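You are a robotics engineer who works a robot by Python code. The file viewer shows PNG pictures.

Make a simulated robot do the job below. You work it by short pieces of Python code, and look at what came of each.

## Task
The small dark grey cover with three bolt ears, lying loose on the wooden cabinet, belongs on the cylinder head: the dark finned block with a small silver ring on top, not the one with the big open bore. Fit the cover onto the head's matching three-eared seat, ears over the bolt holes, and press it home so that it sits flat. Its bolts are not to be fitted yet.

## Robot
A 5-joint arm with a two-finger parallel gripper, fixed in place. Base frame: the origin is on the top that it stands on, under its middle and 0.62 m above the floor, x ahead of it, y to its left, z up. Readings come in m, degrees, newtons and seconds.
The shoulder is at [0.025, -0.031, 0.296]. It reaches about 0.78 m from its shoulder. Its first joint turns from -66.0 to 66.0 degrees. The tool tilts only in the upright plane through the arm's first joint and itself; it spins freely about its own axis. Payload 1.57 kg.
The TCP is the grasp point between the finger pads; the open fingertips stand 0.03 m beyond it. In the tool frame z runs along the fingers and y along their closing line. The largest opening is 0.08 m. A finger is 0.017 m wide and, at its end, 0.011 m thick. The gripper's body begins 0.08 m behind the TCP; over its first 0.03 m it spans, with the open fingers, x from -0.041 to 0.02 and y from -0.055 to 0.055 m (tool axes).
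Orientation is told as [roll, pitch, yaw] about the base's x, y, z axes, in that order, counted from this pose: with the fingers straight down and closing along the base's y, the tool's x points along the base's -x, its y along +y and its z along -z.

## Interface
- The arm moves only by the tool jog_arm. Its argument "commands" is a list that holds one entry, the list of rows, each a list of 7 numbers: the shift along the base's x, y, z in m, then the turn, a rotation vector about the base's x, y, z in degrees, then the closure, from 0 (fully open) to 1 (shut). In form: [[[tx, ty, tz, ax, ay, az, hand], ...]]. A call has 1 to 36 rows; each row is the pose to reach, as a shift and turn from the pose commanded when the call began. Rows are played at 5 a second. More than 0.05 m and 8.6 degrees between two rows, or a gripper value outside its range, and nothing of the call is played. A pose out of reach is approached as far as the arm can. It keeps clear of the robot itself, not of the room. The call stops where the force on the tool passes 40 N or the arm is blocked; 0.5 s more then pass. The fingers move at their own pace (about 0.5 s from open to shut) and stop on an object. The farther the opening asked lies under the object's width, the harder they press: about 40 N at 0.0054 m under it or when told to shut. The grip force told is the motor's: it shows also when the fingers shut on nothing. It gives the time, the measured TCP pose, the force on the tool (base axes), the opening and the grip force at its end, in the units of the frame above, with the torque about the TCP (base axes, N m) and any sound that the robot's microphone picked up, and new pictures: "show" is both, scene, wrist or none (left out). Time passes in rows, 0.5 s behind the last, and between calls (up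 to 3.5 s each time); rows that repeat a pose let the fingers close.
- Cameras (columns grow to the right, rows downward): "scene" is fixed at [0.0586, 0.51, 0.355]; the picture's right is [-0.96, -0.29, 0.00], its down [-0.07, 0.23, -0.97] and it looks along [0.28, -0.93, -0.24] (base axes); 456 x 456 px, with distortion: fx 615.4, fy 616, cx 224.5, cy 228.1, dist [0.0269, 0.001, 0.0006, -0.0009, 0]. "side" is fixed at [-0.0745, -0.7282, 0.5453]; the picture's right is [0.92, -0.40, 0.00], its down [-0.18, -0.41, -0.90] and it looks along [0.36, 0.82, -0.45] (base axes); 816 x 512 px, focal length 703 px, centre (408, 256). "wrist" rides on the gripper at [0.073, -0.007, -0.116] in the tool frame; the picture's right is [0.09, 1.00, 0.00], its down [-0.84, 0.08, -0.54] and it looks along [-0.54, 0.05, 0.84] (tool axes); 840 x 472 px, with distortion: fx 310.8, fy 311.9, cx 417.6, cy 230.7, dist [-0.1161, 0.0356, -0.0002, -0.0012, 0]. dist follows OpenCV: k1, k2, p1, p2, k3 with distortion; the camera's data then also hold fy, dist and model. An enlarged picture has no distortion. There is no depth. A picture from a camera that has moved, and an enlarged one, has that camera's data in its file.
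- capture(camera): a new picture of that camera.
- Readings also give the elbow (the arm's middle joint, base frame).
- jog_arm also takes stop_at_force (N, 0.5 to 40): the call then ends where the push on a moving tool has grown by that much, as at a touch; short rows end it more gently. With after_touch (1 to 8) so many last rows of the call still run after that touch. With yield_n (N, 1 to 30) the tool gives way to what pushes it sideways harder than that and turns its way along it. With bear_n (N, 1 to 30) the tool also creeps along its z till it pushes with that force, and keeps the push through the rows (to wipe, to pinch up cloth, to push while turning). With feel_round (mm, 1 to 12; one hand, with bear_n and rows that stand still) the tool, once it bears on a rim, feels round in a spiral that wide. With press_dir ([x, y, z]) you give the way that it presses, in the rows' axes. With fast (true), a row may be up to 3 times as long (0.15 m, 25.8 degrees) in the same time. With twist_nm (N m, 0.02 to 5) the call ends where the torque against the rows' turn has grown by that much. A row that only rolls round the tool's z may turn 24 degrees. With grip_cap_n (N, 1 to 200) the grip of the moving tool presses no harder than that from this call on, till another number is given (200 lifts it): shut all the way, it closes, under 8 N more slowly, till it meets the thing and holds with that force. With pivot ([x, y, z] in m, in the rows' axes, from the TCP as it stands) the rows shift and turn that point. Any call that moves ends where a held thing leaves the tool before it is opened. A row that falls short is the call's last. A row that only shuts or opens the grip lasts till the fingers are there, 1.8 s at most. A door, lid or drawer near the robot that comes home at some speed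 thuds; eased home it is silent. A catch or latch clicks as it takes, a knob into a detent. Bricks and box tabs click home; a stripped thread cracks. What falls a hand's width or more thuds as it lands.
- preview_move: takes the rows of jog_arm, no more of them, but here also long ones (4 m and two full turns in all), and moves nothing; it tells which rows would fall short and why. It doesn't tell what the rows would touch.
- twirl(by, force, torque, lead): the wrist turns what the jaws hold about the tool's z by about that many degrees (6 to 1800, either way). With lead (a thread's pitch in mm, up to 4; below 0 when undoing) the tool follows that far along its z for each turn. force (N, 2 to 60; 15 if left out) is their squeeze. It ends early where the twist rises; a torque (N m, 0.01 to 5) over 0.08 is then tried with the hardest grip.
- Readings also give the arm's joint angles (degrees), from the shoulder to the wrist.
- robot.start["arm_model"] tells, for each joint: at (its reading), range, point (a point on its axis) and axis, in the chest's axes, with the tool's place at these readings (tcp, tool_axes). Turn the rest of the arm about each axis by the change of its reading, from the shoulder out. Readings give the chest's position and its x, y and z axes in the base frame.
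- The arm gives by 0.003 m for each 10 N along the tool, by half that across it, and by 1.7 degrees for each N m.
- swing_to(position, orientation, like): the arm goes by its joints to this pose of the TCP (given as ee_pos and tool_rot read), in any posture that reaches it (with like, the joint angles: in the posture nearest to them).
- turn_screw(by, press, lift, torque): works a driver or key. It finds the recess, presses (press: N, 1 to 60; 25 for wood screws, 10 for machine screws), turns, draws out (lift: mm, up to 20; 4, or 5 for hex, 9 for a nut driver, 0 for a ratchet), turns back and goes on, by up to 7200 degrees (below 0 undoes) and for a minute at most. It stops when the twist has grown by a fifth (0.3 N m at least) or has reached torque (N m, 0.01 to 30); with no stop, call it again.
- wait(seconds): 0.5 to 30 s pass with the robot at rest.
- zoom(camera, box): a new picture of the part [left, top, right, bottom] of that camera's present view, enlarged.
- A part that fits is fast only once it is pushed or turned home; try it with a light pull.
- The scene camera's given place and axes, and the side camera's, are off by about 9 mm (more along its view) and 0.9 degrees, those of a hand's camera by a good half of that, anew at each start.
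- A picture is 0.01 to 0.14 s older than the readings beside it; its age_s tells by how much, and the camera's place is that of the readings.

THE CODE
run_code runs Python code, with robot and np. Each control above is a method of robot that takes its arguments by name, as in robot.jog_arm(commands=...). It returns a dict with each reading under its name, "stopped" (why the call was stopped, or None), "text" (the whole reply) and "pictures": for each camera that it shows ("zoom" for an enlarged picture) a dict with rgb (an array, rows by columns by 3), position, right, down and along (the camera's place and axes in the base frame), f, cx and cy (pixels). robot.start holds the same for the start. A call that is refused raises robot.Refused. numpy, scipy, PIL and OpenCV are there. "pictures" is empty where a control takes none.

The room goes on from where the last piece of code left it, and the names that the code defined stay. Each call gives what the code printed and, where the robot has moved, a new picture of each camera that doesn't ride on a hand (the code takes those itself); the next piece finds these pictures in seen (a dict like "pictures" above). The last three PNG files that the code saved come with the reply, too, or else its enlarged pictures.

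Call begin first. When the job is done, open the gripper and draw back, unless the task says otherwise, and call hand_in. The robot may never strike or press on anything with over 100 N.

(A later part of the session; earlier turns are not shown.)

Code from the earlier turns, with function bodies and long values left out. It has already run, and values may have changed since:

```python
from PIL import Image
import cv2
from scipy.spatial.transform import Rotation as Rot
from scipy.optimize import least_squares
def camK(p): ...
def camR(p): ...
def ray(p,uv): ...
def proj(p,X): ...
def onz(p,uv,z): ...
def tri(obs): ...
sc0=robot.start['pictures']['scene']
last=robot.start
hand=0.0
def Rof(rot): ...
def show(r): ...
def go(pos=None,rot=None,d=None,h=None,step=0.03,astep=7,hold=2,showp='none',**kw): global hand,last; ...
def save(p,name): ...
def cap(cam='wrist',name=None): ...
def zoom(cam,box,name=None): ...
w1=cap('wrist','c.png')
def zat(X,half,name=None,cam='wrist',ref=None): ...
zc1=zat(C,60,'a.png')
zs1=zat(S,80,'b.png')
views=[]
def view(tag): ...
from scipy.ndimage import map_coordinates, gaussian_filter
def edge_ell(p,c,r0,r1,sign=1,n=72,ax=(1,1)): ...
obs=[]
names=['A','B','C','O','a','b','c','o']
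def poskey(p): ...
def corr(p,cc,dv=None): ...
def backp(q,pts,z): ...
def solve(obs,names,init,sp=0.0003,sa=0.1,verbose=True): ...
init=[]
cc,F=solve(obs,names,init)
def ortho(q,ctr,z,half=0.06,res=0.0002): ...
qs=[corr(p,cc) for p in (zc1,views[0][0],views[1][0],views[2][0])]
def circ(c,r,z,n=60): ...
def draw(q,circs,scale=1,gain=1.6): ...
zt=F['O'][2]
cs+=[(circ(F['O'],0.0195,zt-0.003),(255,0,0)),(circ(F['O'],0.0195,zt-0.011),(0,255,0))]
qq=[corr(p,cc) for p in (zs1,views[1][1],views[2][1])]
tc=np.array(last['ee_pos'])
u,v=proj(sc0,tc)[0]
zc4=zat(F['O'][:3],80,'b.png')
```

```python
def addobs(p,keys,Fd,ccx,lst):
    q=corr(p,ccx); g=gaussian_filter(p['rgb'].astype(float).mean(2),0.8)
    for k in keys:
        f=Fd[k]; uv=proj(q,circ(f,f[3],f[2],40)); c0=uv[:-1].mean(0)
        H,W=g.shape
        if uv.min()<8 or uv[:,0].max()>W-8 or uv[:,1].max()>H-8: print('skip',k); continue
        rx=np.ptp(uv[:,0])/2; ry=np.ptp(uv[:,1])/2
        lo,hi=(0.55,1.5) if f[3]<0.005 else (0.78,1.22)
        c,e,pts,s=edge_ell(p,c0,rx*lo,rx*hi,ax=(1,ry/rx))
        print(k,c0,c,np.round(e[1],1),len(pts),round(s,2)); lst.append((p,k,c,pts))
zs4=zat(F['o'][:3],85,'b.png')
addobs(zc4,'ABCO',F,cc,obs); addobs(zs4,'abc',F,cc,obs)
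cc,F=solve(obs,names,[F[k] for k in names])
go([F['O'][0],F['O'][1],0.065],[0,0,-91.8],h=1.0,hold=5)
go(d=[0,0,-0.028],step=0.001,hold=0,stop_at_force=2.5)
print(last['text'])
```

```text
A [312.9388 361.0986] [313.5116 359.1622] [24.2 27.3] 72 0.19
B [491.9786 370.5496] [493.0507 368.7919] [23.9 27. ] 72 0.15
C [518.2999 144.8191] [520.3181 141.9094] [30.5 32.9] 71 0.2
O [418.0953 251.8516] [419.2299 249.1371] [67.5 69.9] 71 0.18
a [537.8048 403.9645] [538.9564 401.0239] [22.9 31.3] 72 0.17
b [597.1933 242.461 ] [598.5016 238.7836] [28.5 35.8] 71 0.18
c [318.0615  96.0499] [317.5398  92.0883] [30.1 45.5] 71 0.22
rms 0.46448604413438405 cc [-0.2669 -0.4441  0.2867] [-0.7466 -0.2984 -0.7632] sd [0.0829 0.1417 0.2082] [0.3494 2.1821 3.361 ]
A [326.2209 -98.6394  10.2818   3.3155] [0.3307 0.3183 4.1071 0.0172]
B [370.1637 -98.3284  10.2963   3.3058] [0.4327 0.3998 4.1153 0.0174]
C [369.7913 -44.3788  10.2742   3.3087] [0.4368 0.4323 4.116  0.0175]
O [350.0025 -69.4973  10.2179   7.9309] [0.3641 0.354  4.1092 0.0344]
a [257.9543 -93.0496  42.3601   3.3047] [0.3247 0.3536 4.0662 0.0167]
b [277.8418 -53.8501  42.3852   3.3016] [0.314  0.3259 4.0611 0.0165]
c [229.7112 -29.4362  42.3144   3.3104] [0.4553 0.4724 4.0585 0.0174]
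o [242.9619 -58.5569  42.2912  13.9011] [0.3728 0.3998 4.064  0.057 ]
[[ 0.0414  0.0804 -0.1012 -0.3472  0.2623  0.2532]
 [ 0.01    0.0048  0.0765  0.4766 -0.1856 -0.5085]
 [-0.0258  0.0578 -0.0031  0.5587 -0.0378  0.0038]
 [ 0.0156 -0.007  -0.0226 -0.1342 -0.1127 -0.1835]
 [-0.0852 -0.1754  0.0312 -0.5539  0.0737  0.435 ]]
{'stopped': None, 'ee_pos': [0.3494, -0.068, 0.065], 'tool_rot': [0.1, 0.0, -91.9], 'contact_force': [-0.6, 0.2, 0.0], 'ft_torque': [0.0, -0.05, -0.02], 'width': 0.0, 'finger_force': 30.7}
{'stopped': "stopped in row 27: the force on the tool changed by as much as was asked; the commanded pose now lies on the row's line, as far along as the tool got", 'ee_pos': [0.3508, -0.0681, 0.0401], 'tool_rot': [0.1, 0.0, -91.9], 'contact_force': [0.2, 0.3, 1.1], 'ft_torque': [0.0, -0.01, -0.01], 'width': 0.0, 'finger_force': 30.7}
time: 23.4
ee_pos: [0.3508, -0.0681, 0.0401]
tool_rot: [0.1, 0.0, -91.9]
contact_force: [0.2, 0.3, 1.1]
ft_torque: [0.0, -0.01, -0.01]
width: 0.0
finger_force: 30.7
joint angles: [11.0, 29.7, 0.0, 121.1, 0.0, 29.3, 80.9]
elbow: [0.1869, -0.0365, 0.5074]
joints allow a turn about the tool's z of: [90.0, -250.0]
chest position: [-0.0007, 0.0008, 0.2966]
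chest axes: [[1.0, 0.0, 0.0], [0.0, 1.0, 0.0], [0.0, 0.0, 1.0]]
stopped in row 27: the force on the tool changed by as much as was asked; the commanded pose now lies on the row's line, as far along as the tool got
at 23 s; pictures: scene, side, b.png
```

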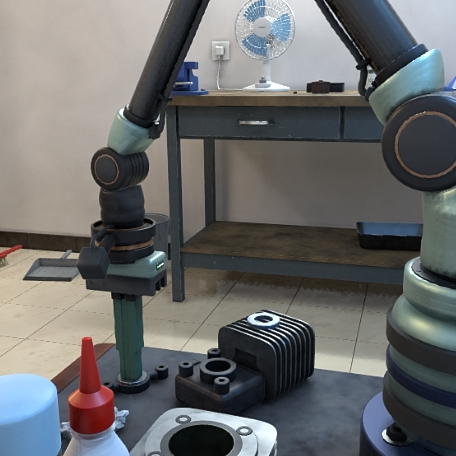

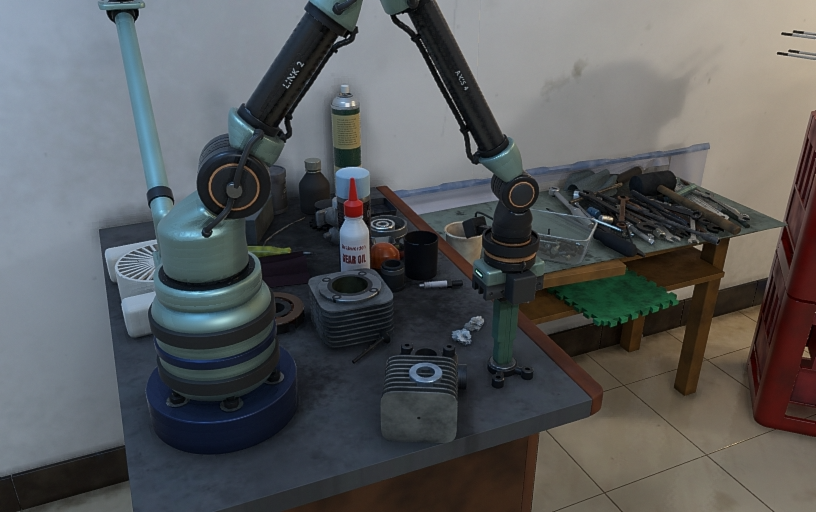

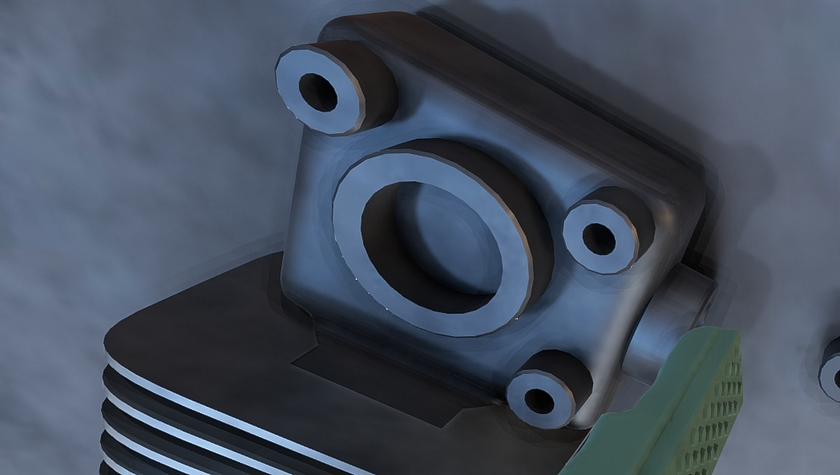

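```python
print(robot.wait(seconds=1)['contact_force'])
print('paper',onz(w1,(525,125),0.005),onz(w1,(540,162),0.005))
go(d=[0,0,0.02])
go([0.316,-0.036,0.06],[0,0,-91.8])
go([0.316,-0.036,0.04],[0,0,-91.8])
go(d=[0,0,-0.025],step=0.001,hold=0,stop_at_force=3)
r=robot.wait(seconds=1);print(r['contact_force'],r['ee_pos'])
```

```text
[-0.7, -0.2, -0.1]
paper [0.3356 0.0107 0.005 ] [0.3669 0.0336 0.005 ]
{'stopped': None, 'ee_pos': [0.3494, -0.0681, 0.06], 'tool_rot': [0.1, 0.0, -91.9], 'contact_force': [0.2, -0.1, 0.2], 'ft_torque': [0.03, 0.02, 0.0], 'width': 0.0, 'finger_force': 30.5}
{'stopped': None, 'ee_pos': [0.3143, -0.036, 0.0605], 'tool_rot': [0.0, 0.0, -91.7], 'contact_force': [0.0, 0.0, -0.4], 'ft_torque': [0.03, -0.03, -0.01], 'width': 0.0, 'finger_force': 30.6}
{'stopped': None, 'ee_pos': [0.3177, -0.0365, 0.0393], 'tool_rot': [0.0, 0.0, -91.7], 'contact_force': [-0.2, 0.1, 0.4], 'ft_torque': [-0.02, 0.0, 0.0], 'width': 0.0, 'finger_force': 30.9}
{'stopped': "stopped in row 13: the force on the tool changed by as much as was asked; the commanded pose now lies on the row's line, as far along as the tool got", 'ee_pos': [0.3177, -0.0358, 0.0301], 'tool_rot': [0.1, 0.0, -91.9], 'contact_force': [0.4, 0.1, 2.0], 'ft_torque': [0.01, 0.01, -0.02], 'width': 0.0, 'finger_force': 30.9}
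[-0.1, -0.3, 0.7] [0.3177, -0.0358, 0.0301]
at 31 s; pictures: scene, side
```

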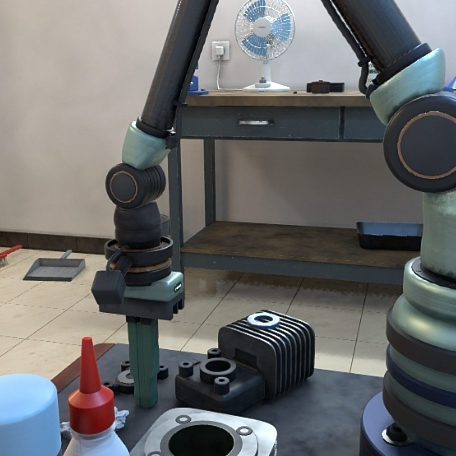

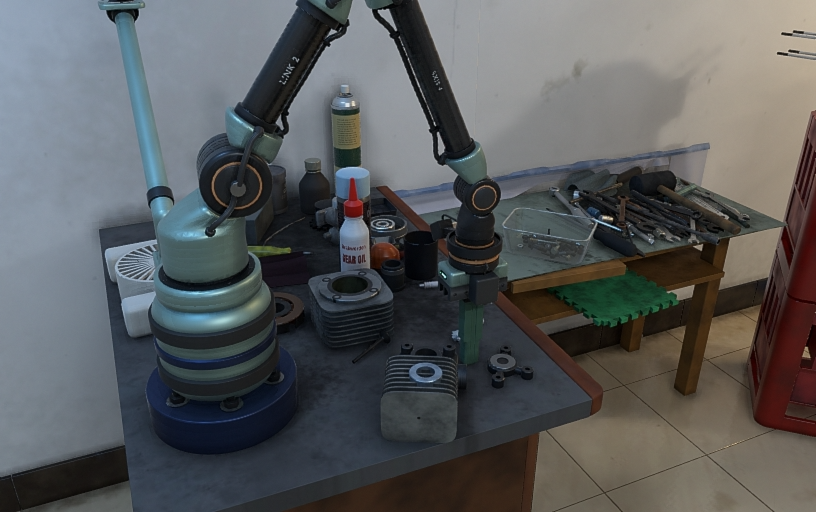

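```python
zz=zoom('side',[445,325,541,395],'a.png')
zz=zoom('scene',[96,340,176,420],'b.png')
go(d=[0,0,0.04])
go([0.35,-0.0695,0.07],[0,0,-91.8],h=0.3,hold=4)
zc5=zat(F['O'][:3],85,'c.png')
tmp=[]; addobs(zc5,'ABCO',F,cc,tmp)
```

```text
{'stopped': None, 'ee_pos': [0.3193, -0.0357, 0.0698], 'tool_rot': [0.1, 0.0, -91.9], 'contact_force': [-0.2, 0.3, 0.2], 'ft_torque': [-0.01, -0.02, 0.02], 'width': 0.0, 'finger_force': 31.2}
{'stopped': None, 'ee_pos': [0.3492, -0.0684, 0.07], 'tool_rot': [0.0, 0.0, -91.9], 'contact_force': [1.0, -0.7, 0.2], 'ft_torque': [0.02, 0.01, 0.01], 'width': 0.0567, 'finger_force': 0.0}
A [311.6903 354.8873] [308.4887 351.9465] [23.3 27.5] 72 0.18
B [492.9898 364.3223] [489.7353 361.2281] [23.  27.2] 72 0.17
C [521.8628 143.7021] [518.0812 140.3766] [30.7 32.8] 72 0.19
O [418.6713 248.7899] [415.0875 245.376 ] [65.8 70.9] 72 0.15
at 33 s; pictures: scene, side, a.png, b.png, c.png
```

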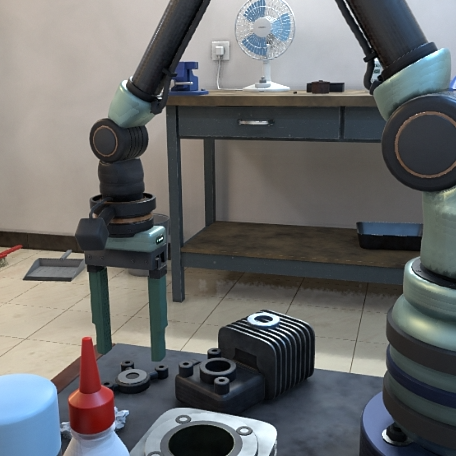

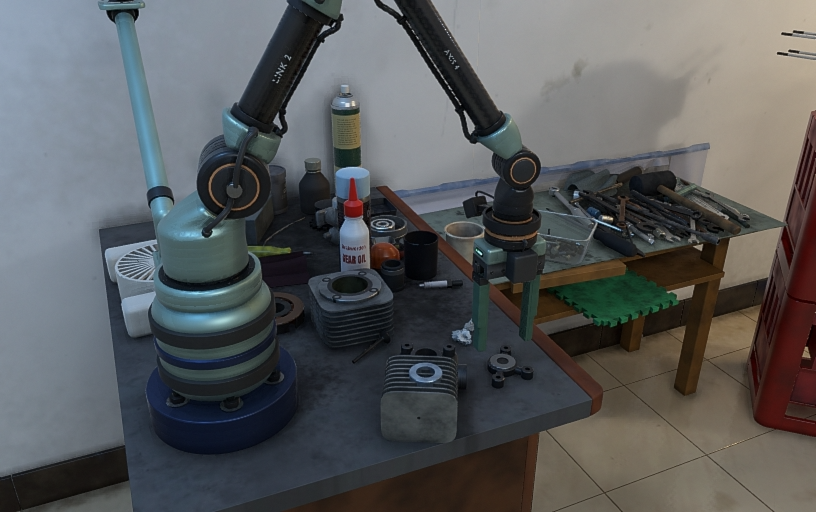

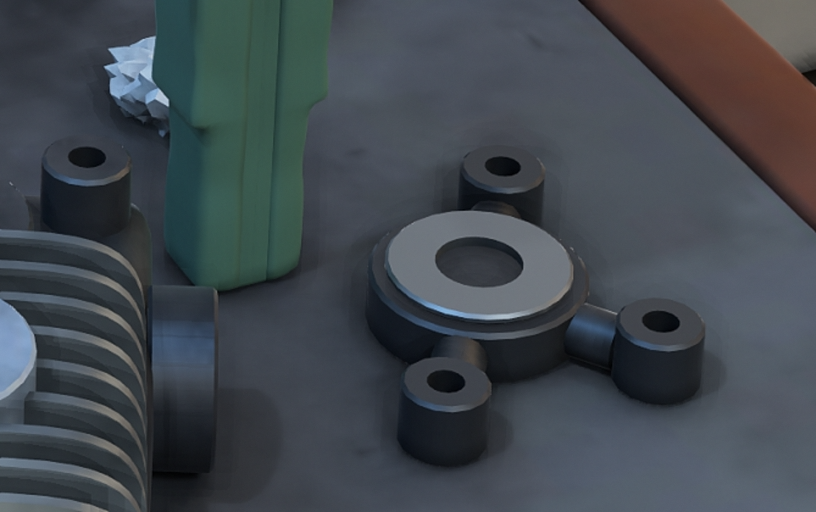

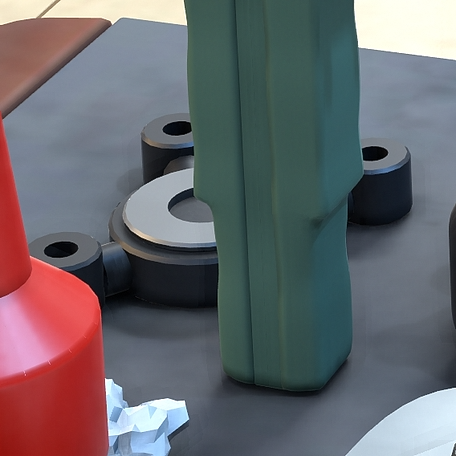

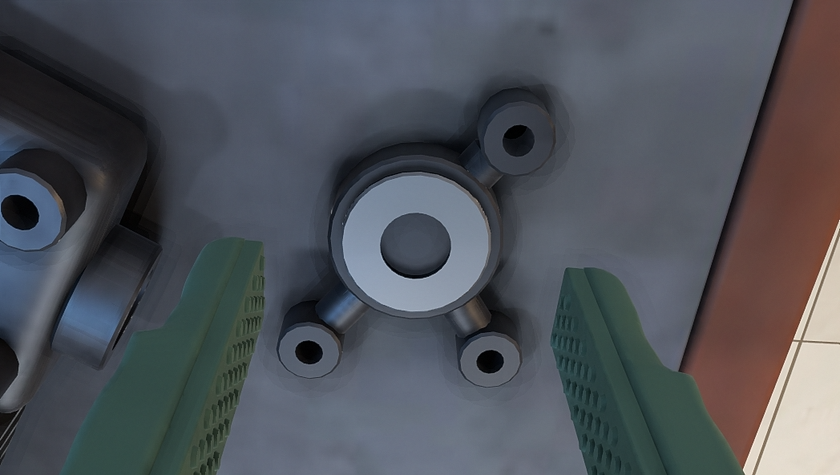

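```python
go(d=[0.0,-0.0005,-0.025],step=0.01,h=0.35,hold=1)
go(d=[0,0,0.032-last['ee_pos'][2]],step=0.002,hold=2,stop_at_force=4)
zz=zoom('side',[455,325,551,395],'a.png')
zz=zoom('scene',[92,335,172,415],'b.png')
zc6=zat(F['O'][:3],95,'c.png')
```

```text
{'stopped': None, 'ee_pos': [0.3502, -0.0698, 0.0457], 'tool_rot': [-0.2, 0.0, -91.8], 'contact_force': [0.6, 0.1, -0.3], 'ft_torque': [0.01, -0.02, -0.01], 'width': 0.0525, 'finger_force': 0.1}
{'stopped': None, 'ee_pos': [0.3488, -0.0695, 0.0316], 'tool_rot': [-0.1, 0.0, -91.8], 'contact_force': [-0.1, -0.3, 0.7], 'ft_torque': [-0.01, 0.01, 0.0], 'width': 0.0525, 'finger_force': 0.1}
at 36 s; pictures: scene, side, a.png, b.png, c.png
```

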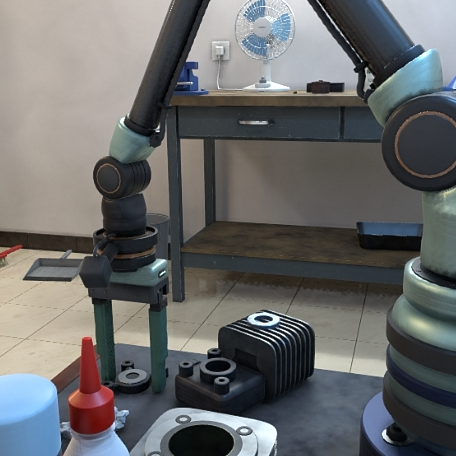

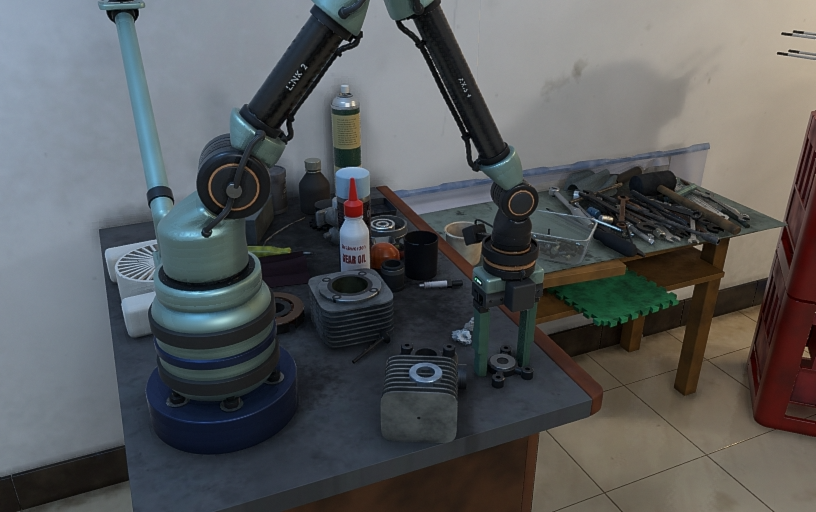

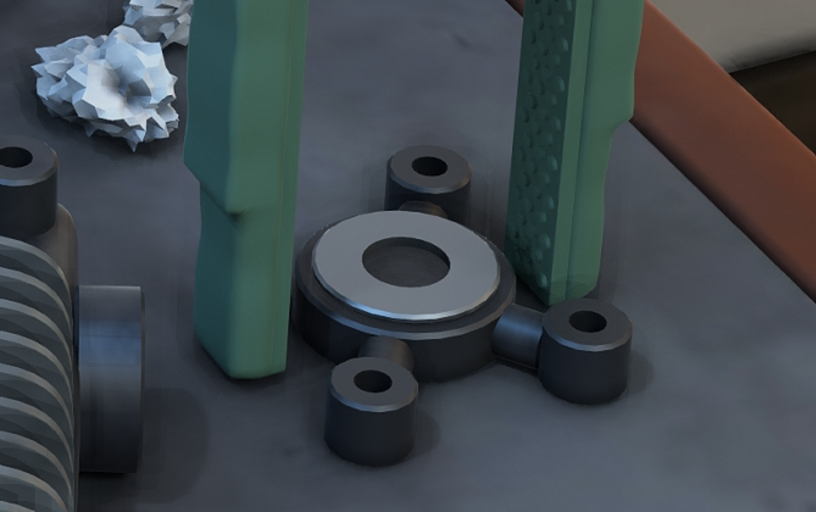

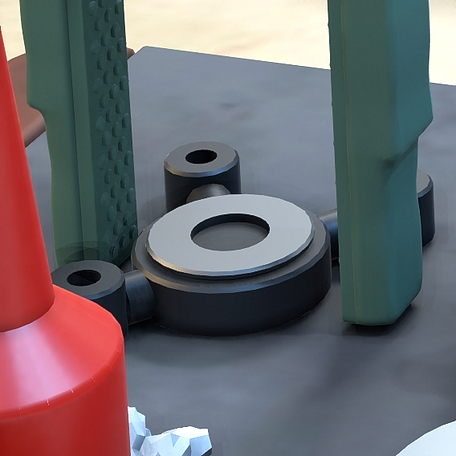

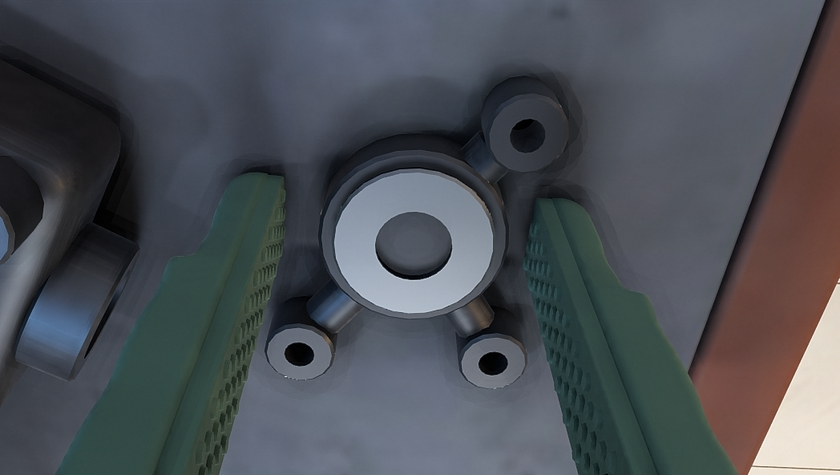

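```python
addobs(zc6,'ABCO',F,cc,tmp)
obs2=obs+tmp
cc,F=solve(obs2,names,[F[k] for k in names],sp=0.0006)
go(d=[0,0,0],h=0.46,hold=3)
go(d=[0,0,0],h=1.0,hold=7,grip_cap_n=30)
zc7=zat(F['O'][:3],95,'a.png')
go(d=[0,0,0.03],step=0.006,hold=3)
box_h=None
Xh=F['O'][:3]+[0,0,0.03]
zc8=zat(Xh,95,'b.png')
u,v=proj(sc0,Xh)[0]
zz=zoom('scene',[u-45,v-45,u+45,v+45],'c.png')
```

```text
A [301.8557 355.9821] [298.8636 353.9243] [23.4 29.5] 71 0.14
B [496.9319 364.9412] [492.7272 363.0695] [23.1 29.1] 72 0.16
C [531.7146 135.478 ] [527.1619 135.5107] [32.9 36.1] 72 0.18
O [417.0995 246.7892] [413.2633 245.3709] [67.8 77. ] 72 0.17
rms 0.44578114583874495 cc [-0.225  -0.4015  0.205 ] [-0.4088 -0.8169 -0.6873] sd [0.0766 0.1806 0.2754] [0.5357 2.2031 3.368 ]
A [325.9972 -98.5562   9.2876   3.3145] [0.3635 0.3597 4.108  0.0167]
B [370.0512 -98.3328   9.2662   3.3104] [0.4321 0.4542 4.1127 0.0168]
C [369.766  -44.2652   9.2993   3.3213] [0.459  0.4759 4.1138 0.0171]
O [349.8808 -69.393    9.2318   7.9461] [0.378  0.3913 4.1093 0.0354]
a [257.6111 -92.829   41.4219   3.3122] [0.4174 0.4876 4.0745 0.0175]
b [277.6211 -53.5784  41.4495   3.309 ] [0.4003 0.428  4.0736 0.0175]
c [229.4269 -29.0105  41.3828   3.3183] [0.575  0.6469 4.0731 0.0183]
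o [242.6539 -58.2255  41.3414  13.9347] [0.4716 0.5571 4.0766 0.0611]
[[ 0.0461  0.0299 -0.0808 -0.327   0.2896  0.189 ]
 [-0.0253 -0.0449  0.0982  0.264  -0.4105 -0.6002]
 [-0.0174  0.0074  0.0144  0.836   0.1635 -0.0576]
 [ 0.0899  0.0084 -0.1191  0.2152  0.537   0.5363]
 [ 0.0208  0.0378  0.025   0.3857 -0.4402  0.0967]
 [-0.0141 -0.0292 -0.0041 -0.4002 -0.237  -0.4566]
 [-0.0459 -0.1056  0.0509 -0.9738  0.0976  0.2925]]
{'stopped': None, 'ee_pos': [0.3488, -0.0695, 0.0316], 'tool_rot': [-0.1, 0.0, -91.8], 'contact_force': [-0.2, -0.3, 0.0], 'ft_torque': [0.0, 0.03, 0.0], 'width': 0.0433, 'finger_force': 0.0}
{'stopped': None, 'ee_pos': [0.3489, -0.0695, 0.0317], 'tool_rot': [-0.1, 0.0, -91.8], 'contact_force': [-0.5, 0.2, -1.0], 'ft_torque': [0.0, 0.0, -0.01], 'width': 0.0371, 'finger_force': 27.4}
{'stopped': None, 'ee_pos': [0.3483, -0.0704, 0.0624], 'tool_rot': [-0.1, 0.0, -91.8], 'contact_force': [-0.1, 0.6, -0.8], 'ft_torque': [-0.01, -0.03, 0.01], 'width': 0.0371, 'finger_force': 27.9}
at 41 s; pictures: scene, side, a.png, b.png, c.png
```

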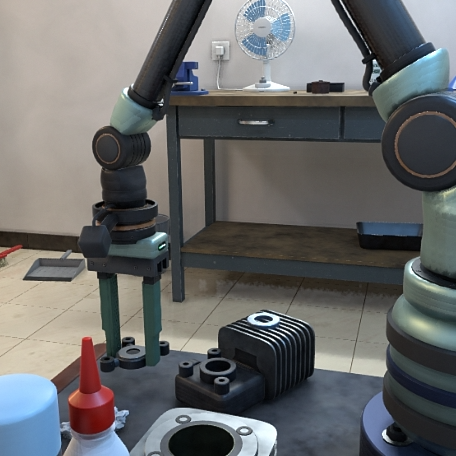

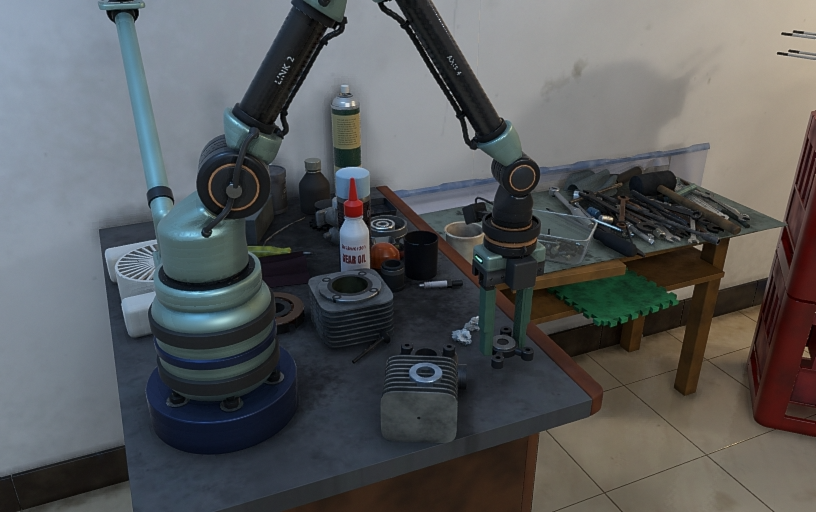

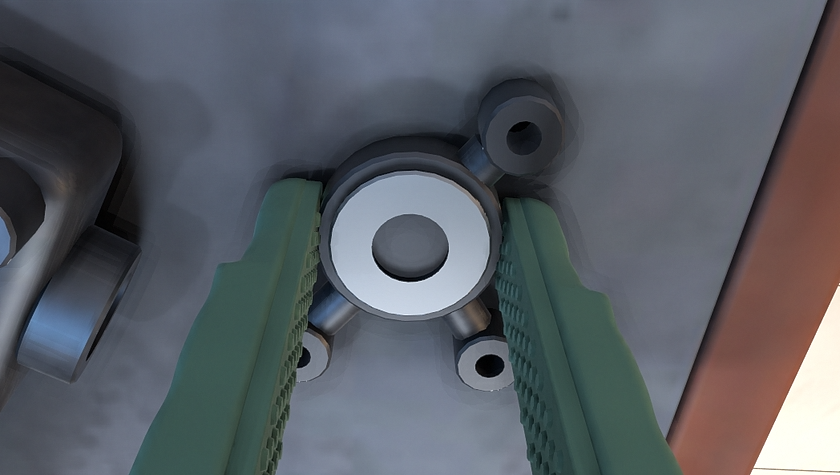

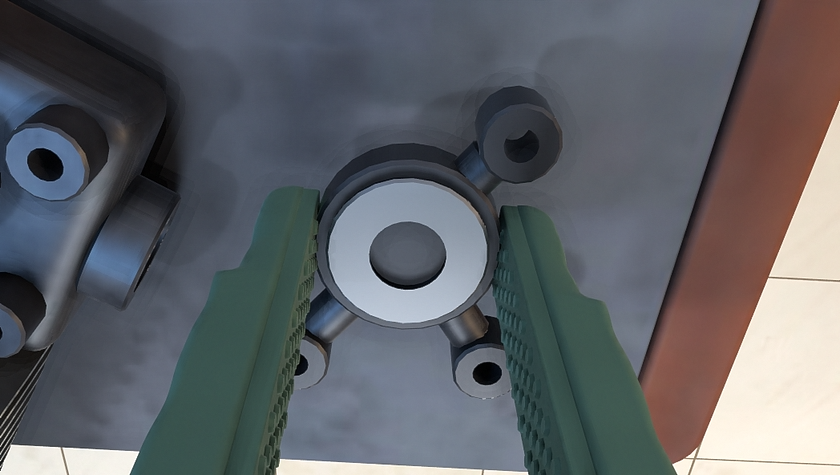

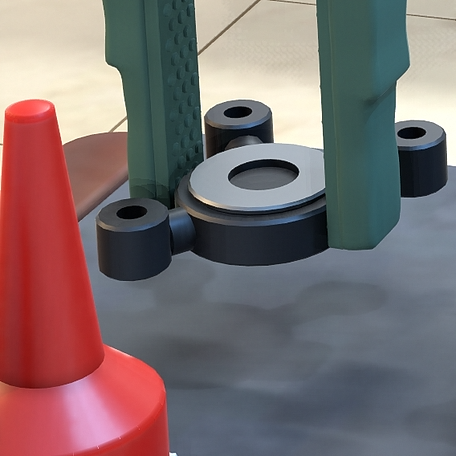

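```python
go([0.33,-0.07,0.385],[0,0,-91.8],step=0.025,hold=3)
Xh=np.array(last['ee_pos'])+[0,0,-0.025]
u,v=proj(sc0,Xh)[0]; print(u,v)
zz1=zoom('scene',[u-50,max(0,v-50),u+50,max(0,v-50)+100],'a.png')
go([0.33,-0.07,0.385],[0,0,-29.2],hold=3)
zz2=zoom('scene',[u-50,max(0,v-50),u+50,max(0,v-50)+100],'b.png')
zh=zat(Xh,70,'c.png')
```

```text
{'stopped': None, 'ee_pos': [0.3295, -0.0688, 0.3856], 'tool_rot': [-0.1, 0.0, -91.8], 'contact_force': [0.6, -0.5, -0.9], 'ft_torque': [-0.03, 0.0, 0.02], 'width': 0.0371, 'finger_force': 26.9}
132.72063501477393 68.08887365178106
{'stopped': None, 'ee_pos': [0.3314, -0.0714, 0.3822], 'tool_rot': [-0.1, 0.2, -29.0], 'contact_force': [-0.7, -0.4, -1.4], 'ft_torque': [0.01, 0.03, 0.0], 'width': 0.0371, 'finger_force': 27.4}
at 47 s; pictures: scene, side, a.png, b.png, c.png
```

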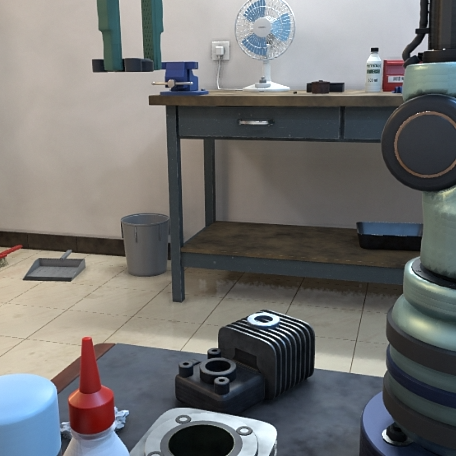

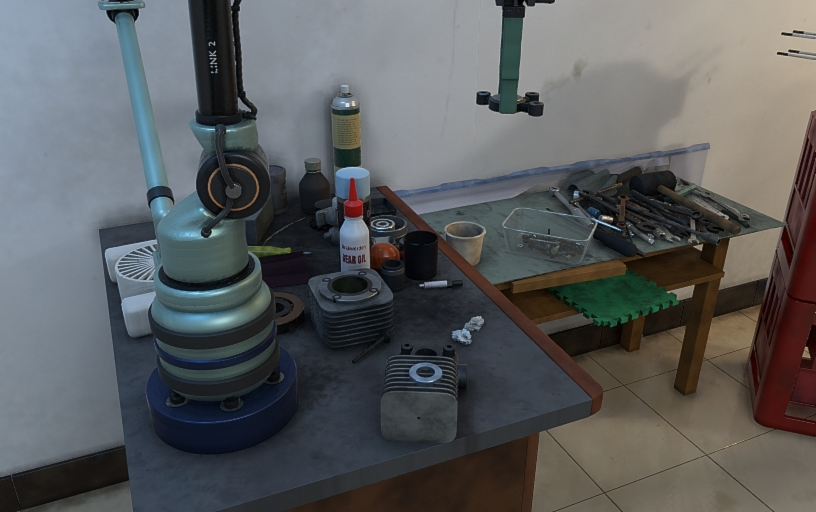

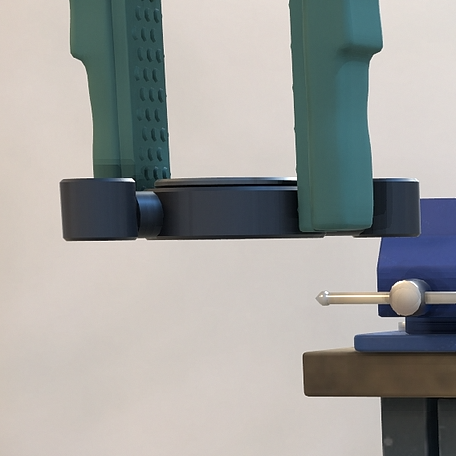

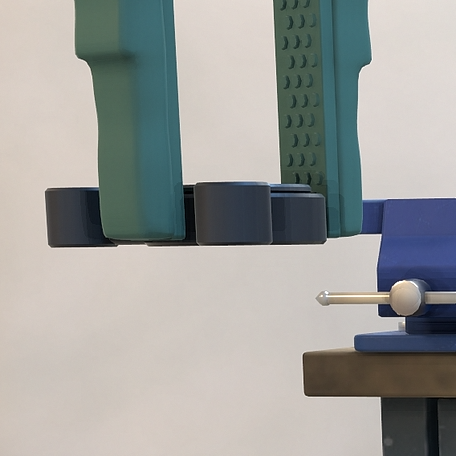

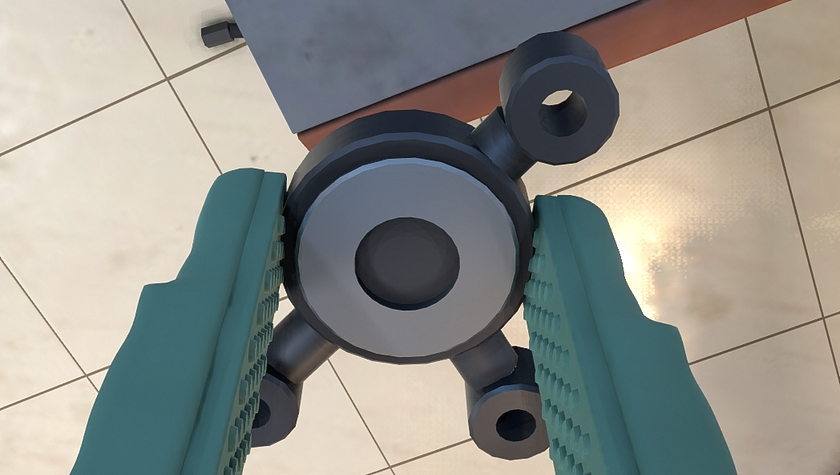

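```python
go([0.26,-0.06,0.20],[0,0,-29.2],step=0.025,hold=1)
go([F['o'][0],F['o'][1],0.125],[0,0,-29.2],step=0.015,hold=4)
zp1=zat(F['o'][:3]+[0,0,0.02],95,'a.png')
def fitpose(p,keys,model,z,guess,ccx,verbose=True):
    # model: dict k->(dx,dy,r) ; planar pose fit at height z
    q=corr(p,ccx); g=gaussian_filter(p['rgb'].astype(float).mean(2),0.8)
    return q
q=corr(zp1,cc)
tc=np.array(last['ee_pos']); ztop=tc[2]-0.0317+F['O'][2]
cs=[]
for k in 'abco': cs.append((circ(F[k],F[k][3],F[k][2],24),(255,0,0)))
for k,k2 in zip('abco','ABCO'): cs.append((circ(F[k],F[k2][3],ztop,24),(0,255,0)))
Image.fromarray(draw(q,cs,1.5,1.4)).save('b.png')
```

```text
{'stopped': None, 'ee_pos': [0.2592, -0.059, 0.2013], 'tool_rot': [0.1, -0.3, -29.1], 'contact_force': [0.5, -0.3, -0.5], 'ft_torque': [0.06, -0.01, 0.02], 'width': 0.0371, 'finger_force': 28.2}
{'stopped': None, 'ee_pos': [0.243, -0.0583, 0.126], 'tool_rot': [0.1, -0.4, -29.7], 'contact_force': [0.6, -0.2, -0.4], 'ft_torque': [-0.01, 0.02, 0.02], 'width': 0.0371, 'finger_force': 27.7}
at 51 s; pictures: scene, side, a.png, b.png
```

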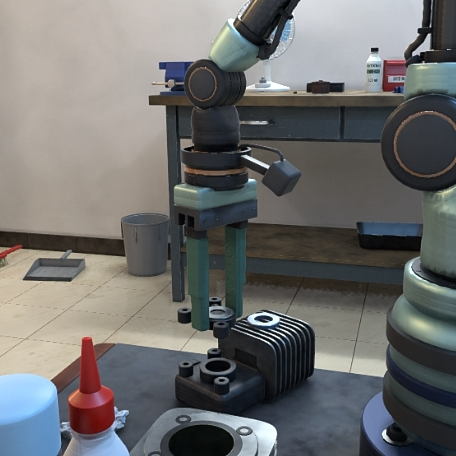

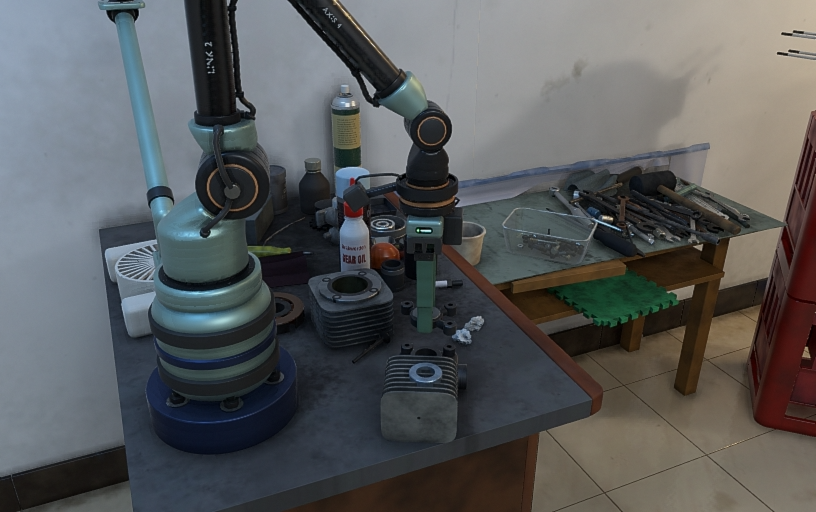

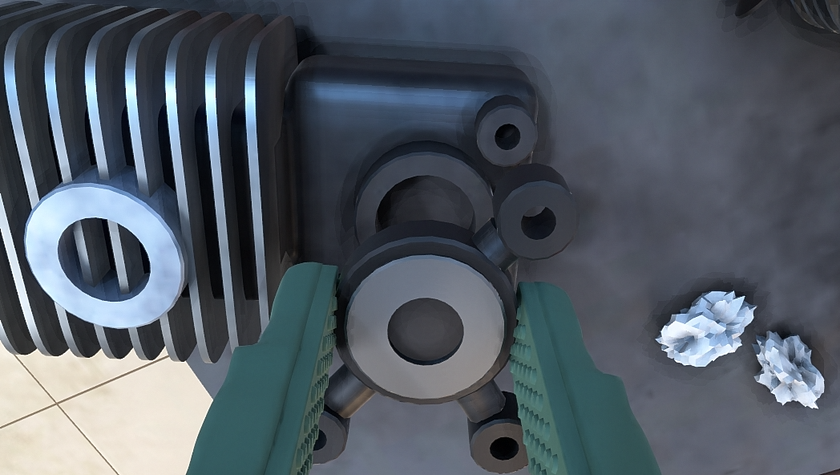

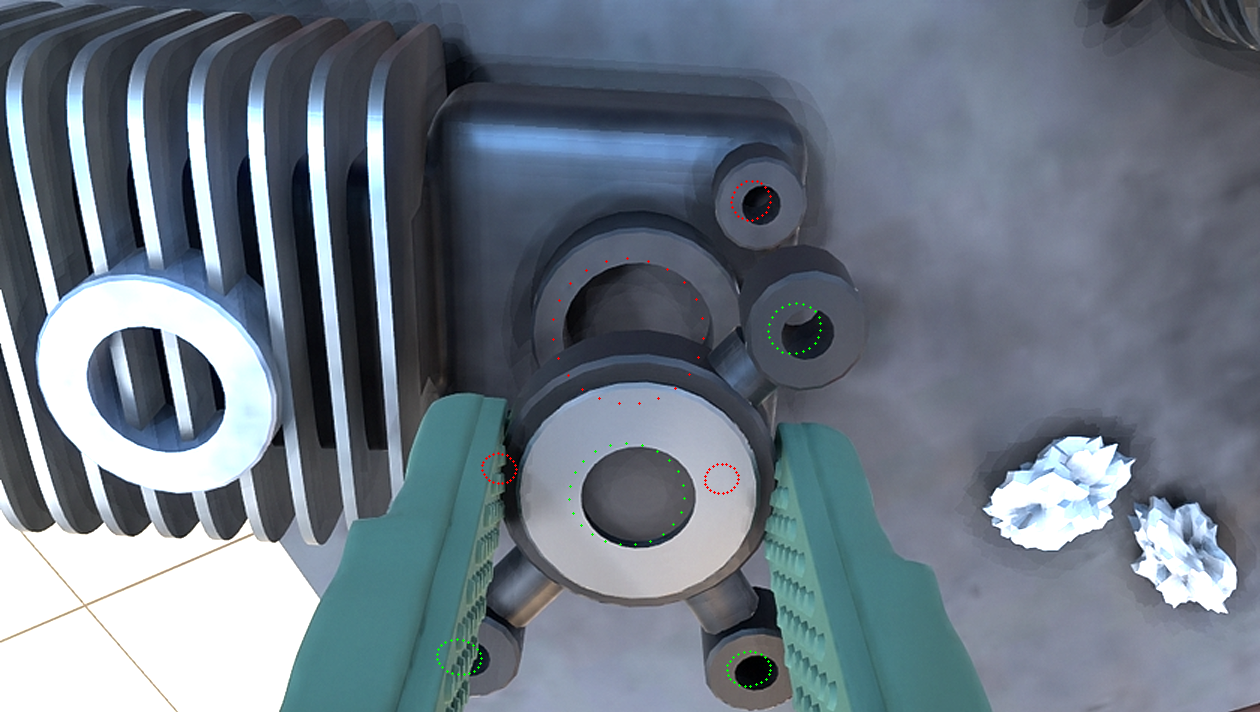

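```python
def R2(a): a=np.radians(a); return np.array([[np.cos(a),-np.sin(a)],[np.sin(a),np.cos(a)]])
rot_cs=62.62
M={k:F[k][:2]-F['o'][:2] for k in 'abco'}   # seat-frame model (base orientation)
def fit2(q,feats,z,x0,fixyaw=False,wins=(10,4,2.5),freez=False):
    # feats: (key, radius, dz, angle range deg (base frame), sign(+1 brighter outward))
    g=gaussian_filter(q['rgb'].astype(float).mean(2),0.8); x=np.array(list(x0)+[0.],float)
    for w in wins:
        data=[]
        for k,r_,dz,(a0,a1),sg in feats:
            c=x[:2]+R2(x[2])@M[k]; t=np.radians(np.linspace(a0,a1,int(abs(a1-a0)/360*(40 if r_<.01 else 80))+2))
            e=np.c_[np.cos(t),np.sin(t)]
            U=proj(q,np.c_[c+r_*e,np.full(len(t),z+dz+x[3])]); U2=proj(q,np.c_[c+(r_+1e-4)*e,np.full(len(t),z+dz+x[3])])
            N=U2-U; N/=np.linalg.norm(N,axis=1)[:,None]
            s=np.arange(-w,w+.01,0.1)
            v=map_coordinates(g,[U[:,1,None]+N[:,1,None]*s,U[:,0,None]+N[:,0,None]*s],order=3,mode='nearest')
            dv=np.gradient(v,axis=1); dv=dv*sg if sg else np.abs(dv)
            j=dv.argmax(1); data.append((k,r_,dz,U+N*s[j][:,None]))
        def res(y):
            out=[]
            for k,r_,dz,P in data:
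                c=y[:2]+R2(y[2])@M[k]; out.append((np.linalg.norm(backp(q,P,z+dz+y[3])[:,:2]-c,axis=1)-r_)*1e4)
            out.append([(y[2]-x0[2])*(100 if fixyaw else 0.01), y[3]*(1e2 if freez else 1e6)])
            return np.concatenate(out)
        s_=least_squares(res,x,loss='soft_l1',f_scale=0.7,x_scale=[1e-3,1e-3,1,1e-3]); x=s_.x
    return x,np.median(np.abs(s_.fun)),data
camdir=np.degrees(np.arctan2(0.488,-0.873))
cov_f=[('o',F['O'][3],0,(0,360),1),('c',0.00331,0,(camdir+70,camdir+290),1),('b',0.00331,0,(0,360),1)]
def measure(p,seat_f,name=None,sguess=None,fixyaw=False):
    q=corr(p,cc); ztop=p['tcp'][2]-0.0317+F['O'][2]
    xc,rc,dc=fit2(q,cov_f,ztop,[p['tcp'][0]+0.0005,p['tcp'][1]+0.001,p['rot'][2]+29.2])
    xcz,rcz,_=fit2(q,cov_f,ztop,xc[:3],freez=True,wins=(3,2.5))
    xs,rs,ds=fit2(q,seat_f,F['o'][2],[xc[0],xc[1],0] if sguess is None else sguess,fixyaw=fixyaw)
    print('cover',xc*[1e3,1e3,1,1e3],rc,'freez',xcz*[1e3,1e3,1,1e3],rcz,'\nseat',xs*[1e3,1e3,1,1e3],rs,'\nseat-cover',(xs-xc)*[1e3,1e3,1,1e3])
    if name:
        im=draw(q,[],1.5,1.5)
        for dd,col in ((dc,(0,255,0)),(ds,(255,0,0))):
            for _,_,_,P in dd:
                for u in (P+.5)*1.5-.5: cv2.circle(im,(int(round(u[0])),int(round(u[1]))),1,col,-1)
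        Image.fromarray(im).save(name)
    return xc,xs
seat_f=[('c',0.00331,0,(0,360),1),('o',F['o'][3],0,(camdir-75,camdir+75),1)]
xc,xs=measure(zp1,seat_f,'a.png')
go(d=[0,0,-0.022],step=0.005,hold=4,stop_at_force=5)
zp2=zat(F['o'][:3]+[0,0,0.02],75)
xc,xs=measure(zp2,[('c',0.00331,0,(camdir-90,camdir+90),1),('o',F['o'][3],0,(camdir-35,camdir+35),1)],'b.png')
```

```text
cover [243.7286 -57.0626  -0.6091   0.    ] 0.28429869121690365 freez [243.7131 -57.0589  -0.6053   0.0289] 0.2770697114046466 
seat [244.1413 -56.8529   0.0405  -0.    ] 0.2510228151090697 
seat-cover [ 0.4127  0.2097  0.6496 -0.    ]
{'stopped': None, 'ee_pos': [0.243, -0.0591, 0.102], 'tool_rot': [0.0, 0.0, -29.6], 'contact_force': [-0.3, -0.5, -0.7], 'ft_torque': [0.02, 0.01, 0.04], 'width': 0.0371, 'finger_force': 27.8}
cover [243.2853 -59.1973  -0.7056   0.0001] 1.1024110537016254 freez [242.6242 -59.0161  -0.6874   1.1346] 0.19284179785616137 
seat [242.634  -58.3993   0.001   -0.    ] 0.18910401892086037 
seat-cover [-0.6512  0.798   0.7066 -0.0001]
at 53 s; pictures: scene, side, a.png, b.png
```

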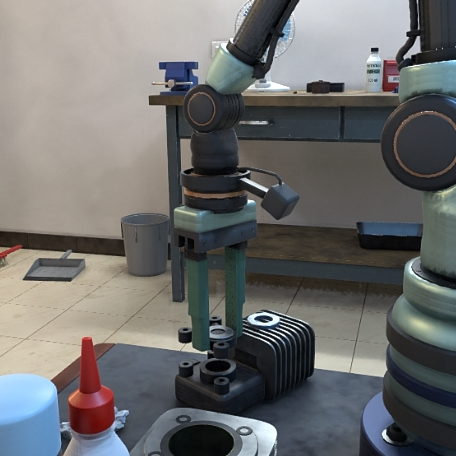

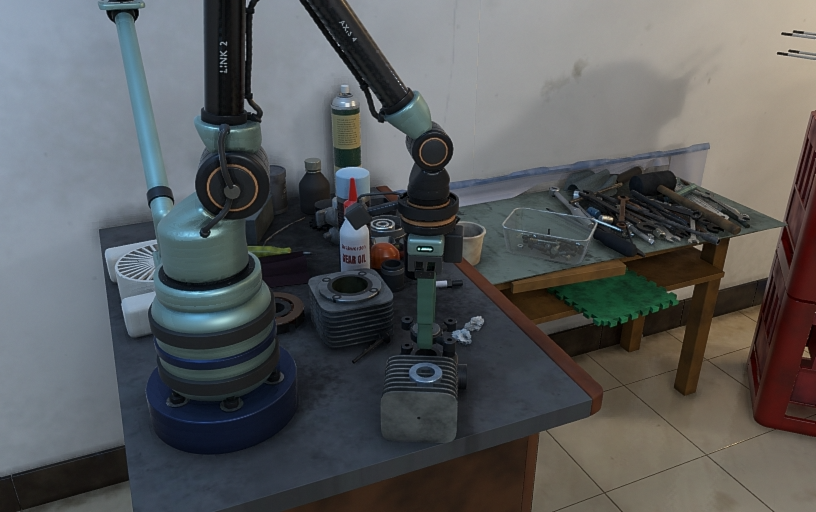

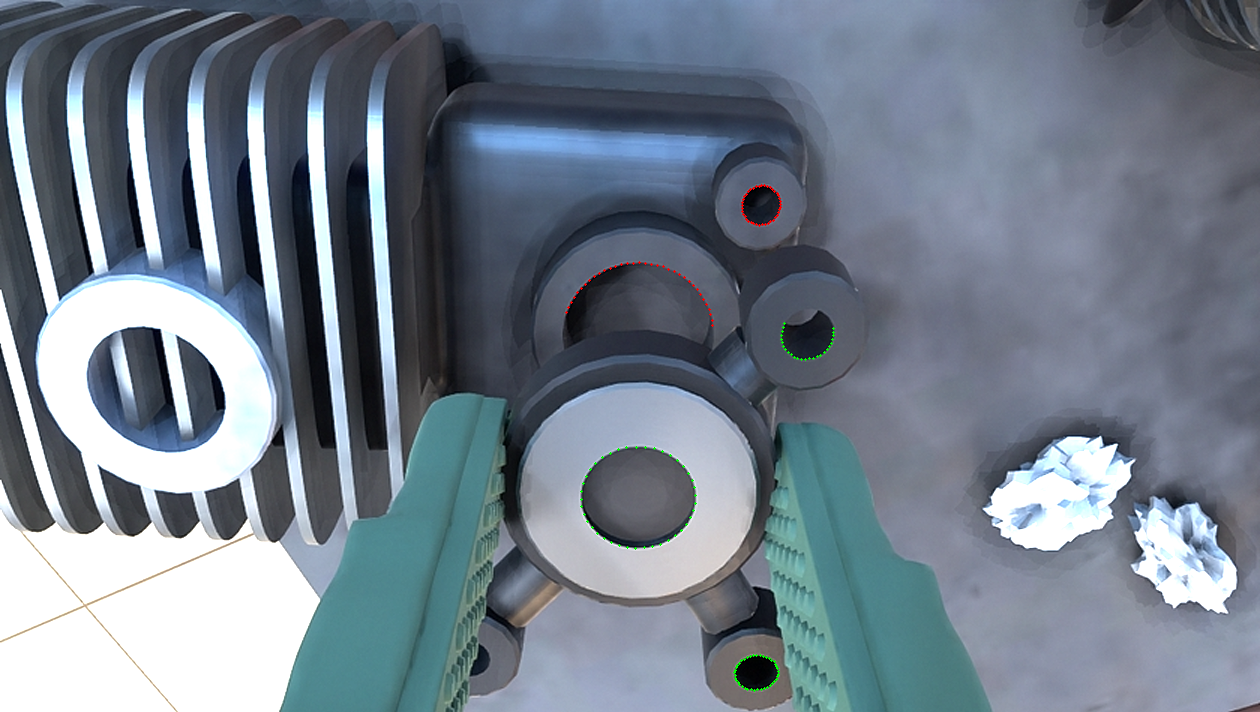

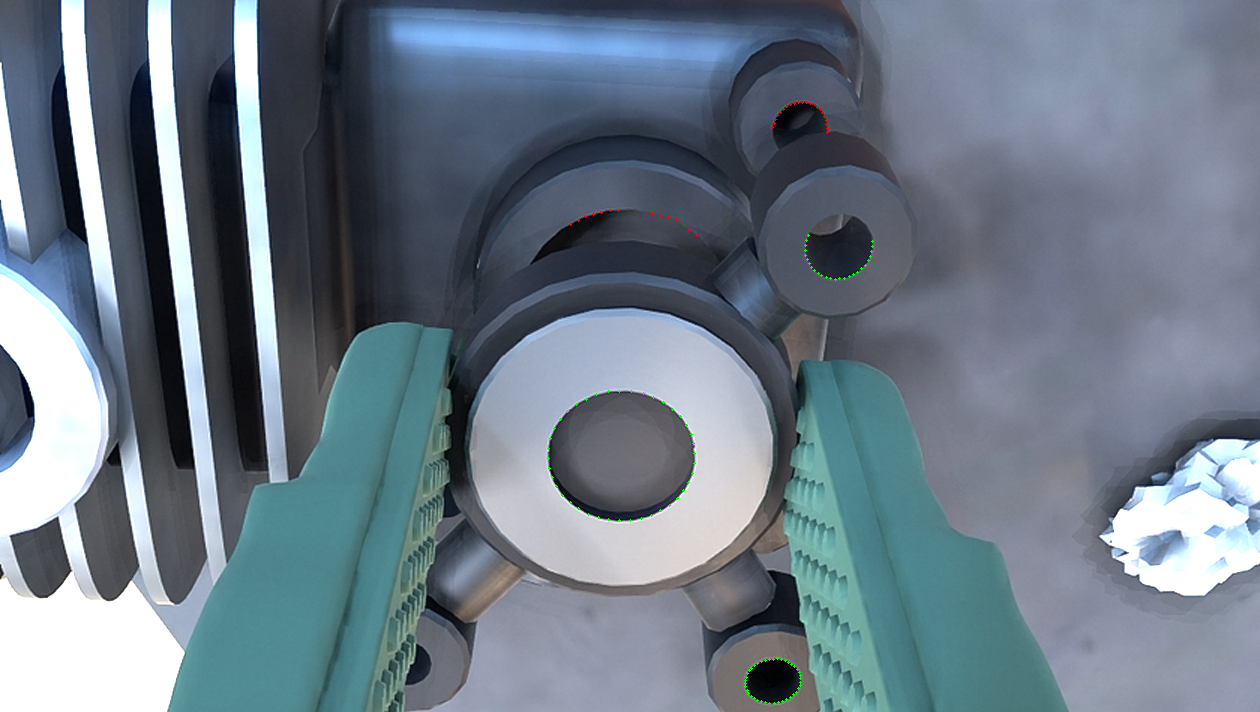

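```python
def rel(d,rv=(0,0,0),n=1,hold=2,h=None,**kw):
    global last,hand
    if h is not None: hand=h
    rows=[[float(x) for x in (*(np.array(d)*(i+1)/n),*(np.array(rv)*(i+1)/n),hand)] for i in range(n)]
    rows+=[rows[-1]]*hold
    last=robot.jog_arm(commands=[rows],**kw)
    print(last['text'].split('joint angles')[0].replace('\n','; '), '|', last['stopped'])
    for l in last['text'].split('\n'):
        if 'sound' in l or 'click' in l or 'heard' in l: print(l)
    return last
rel([0.0002,0.0004,-0.008],[0,0,0.67],n=3,hold=2)
rel([0,0,-0.0145],n=8,hold=3,stop_at_force=4)
zp3=zat(F['o'][:3]+[0,0,0.01],60,'a.png')
zz=zoom('scene',[175,325,255,405],'b.png')
zz=zoom('side',[385,315,481,375],'c.png')
```

```text
time: 54.3; ee_pos: [0.2429, -0.0578, 0.0954]; tool_rot: [0.0, 0.0, -28.6]; contact_force: [-0.2, -0.5, -0.4]; mean force: [0.07, 0.23, -0.92]; ft_torque: [-0.01, 0.01, 0.03]; width: 0.0371; finger_force: 27.3;  | None
time: 56.7; ee_pos: [0.2441, -0.0584, 0.0803]; tool_rot: [0.0, 0.0, -28.6]; contact_force: [0.4, 0.4, -1.2]; mean force: [0.07, 0.03, -0.43]; ft_torque: [0.0, -0.04, 0.0]; width: 0.0371; finger_force: 27.7;  | None
at 57 s; pictures: scene, side, a.png, b.png, c.png
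```

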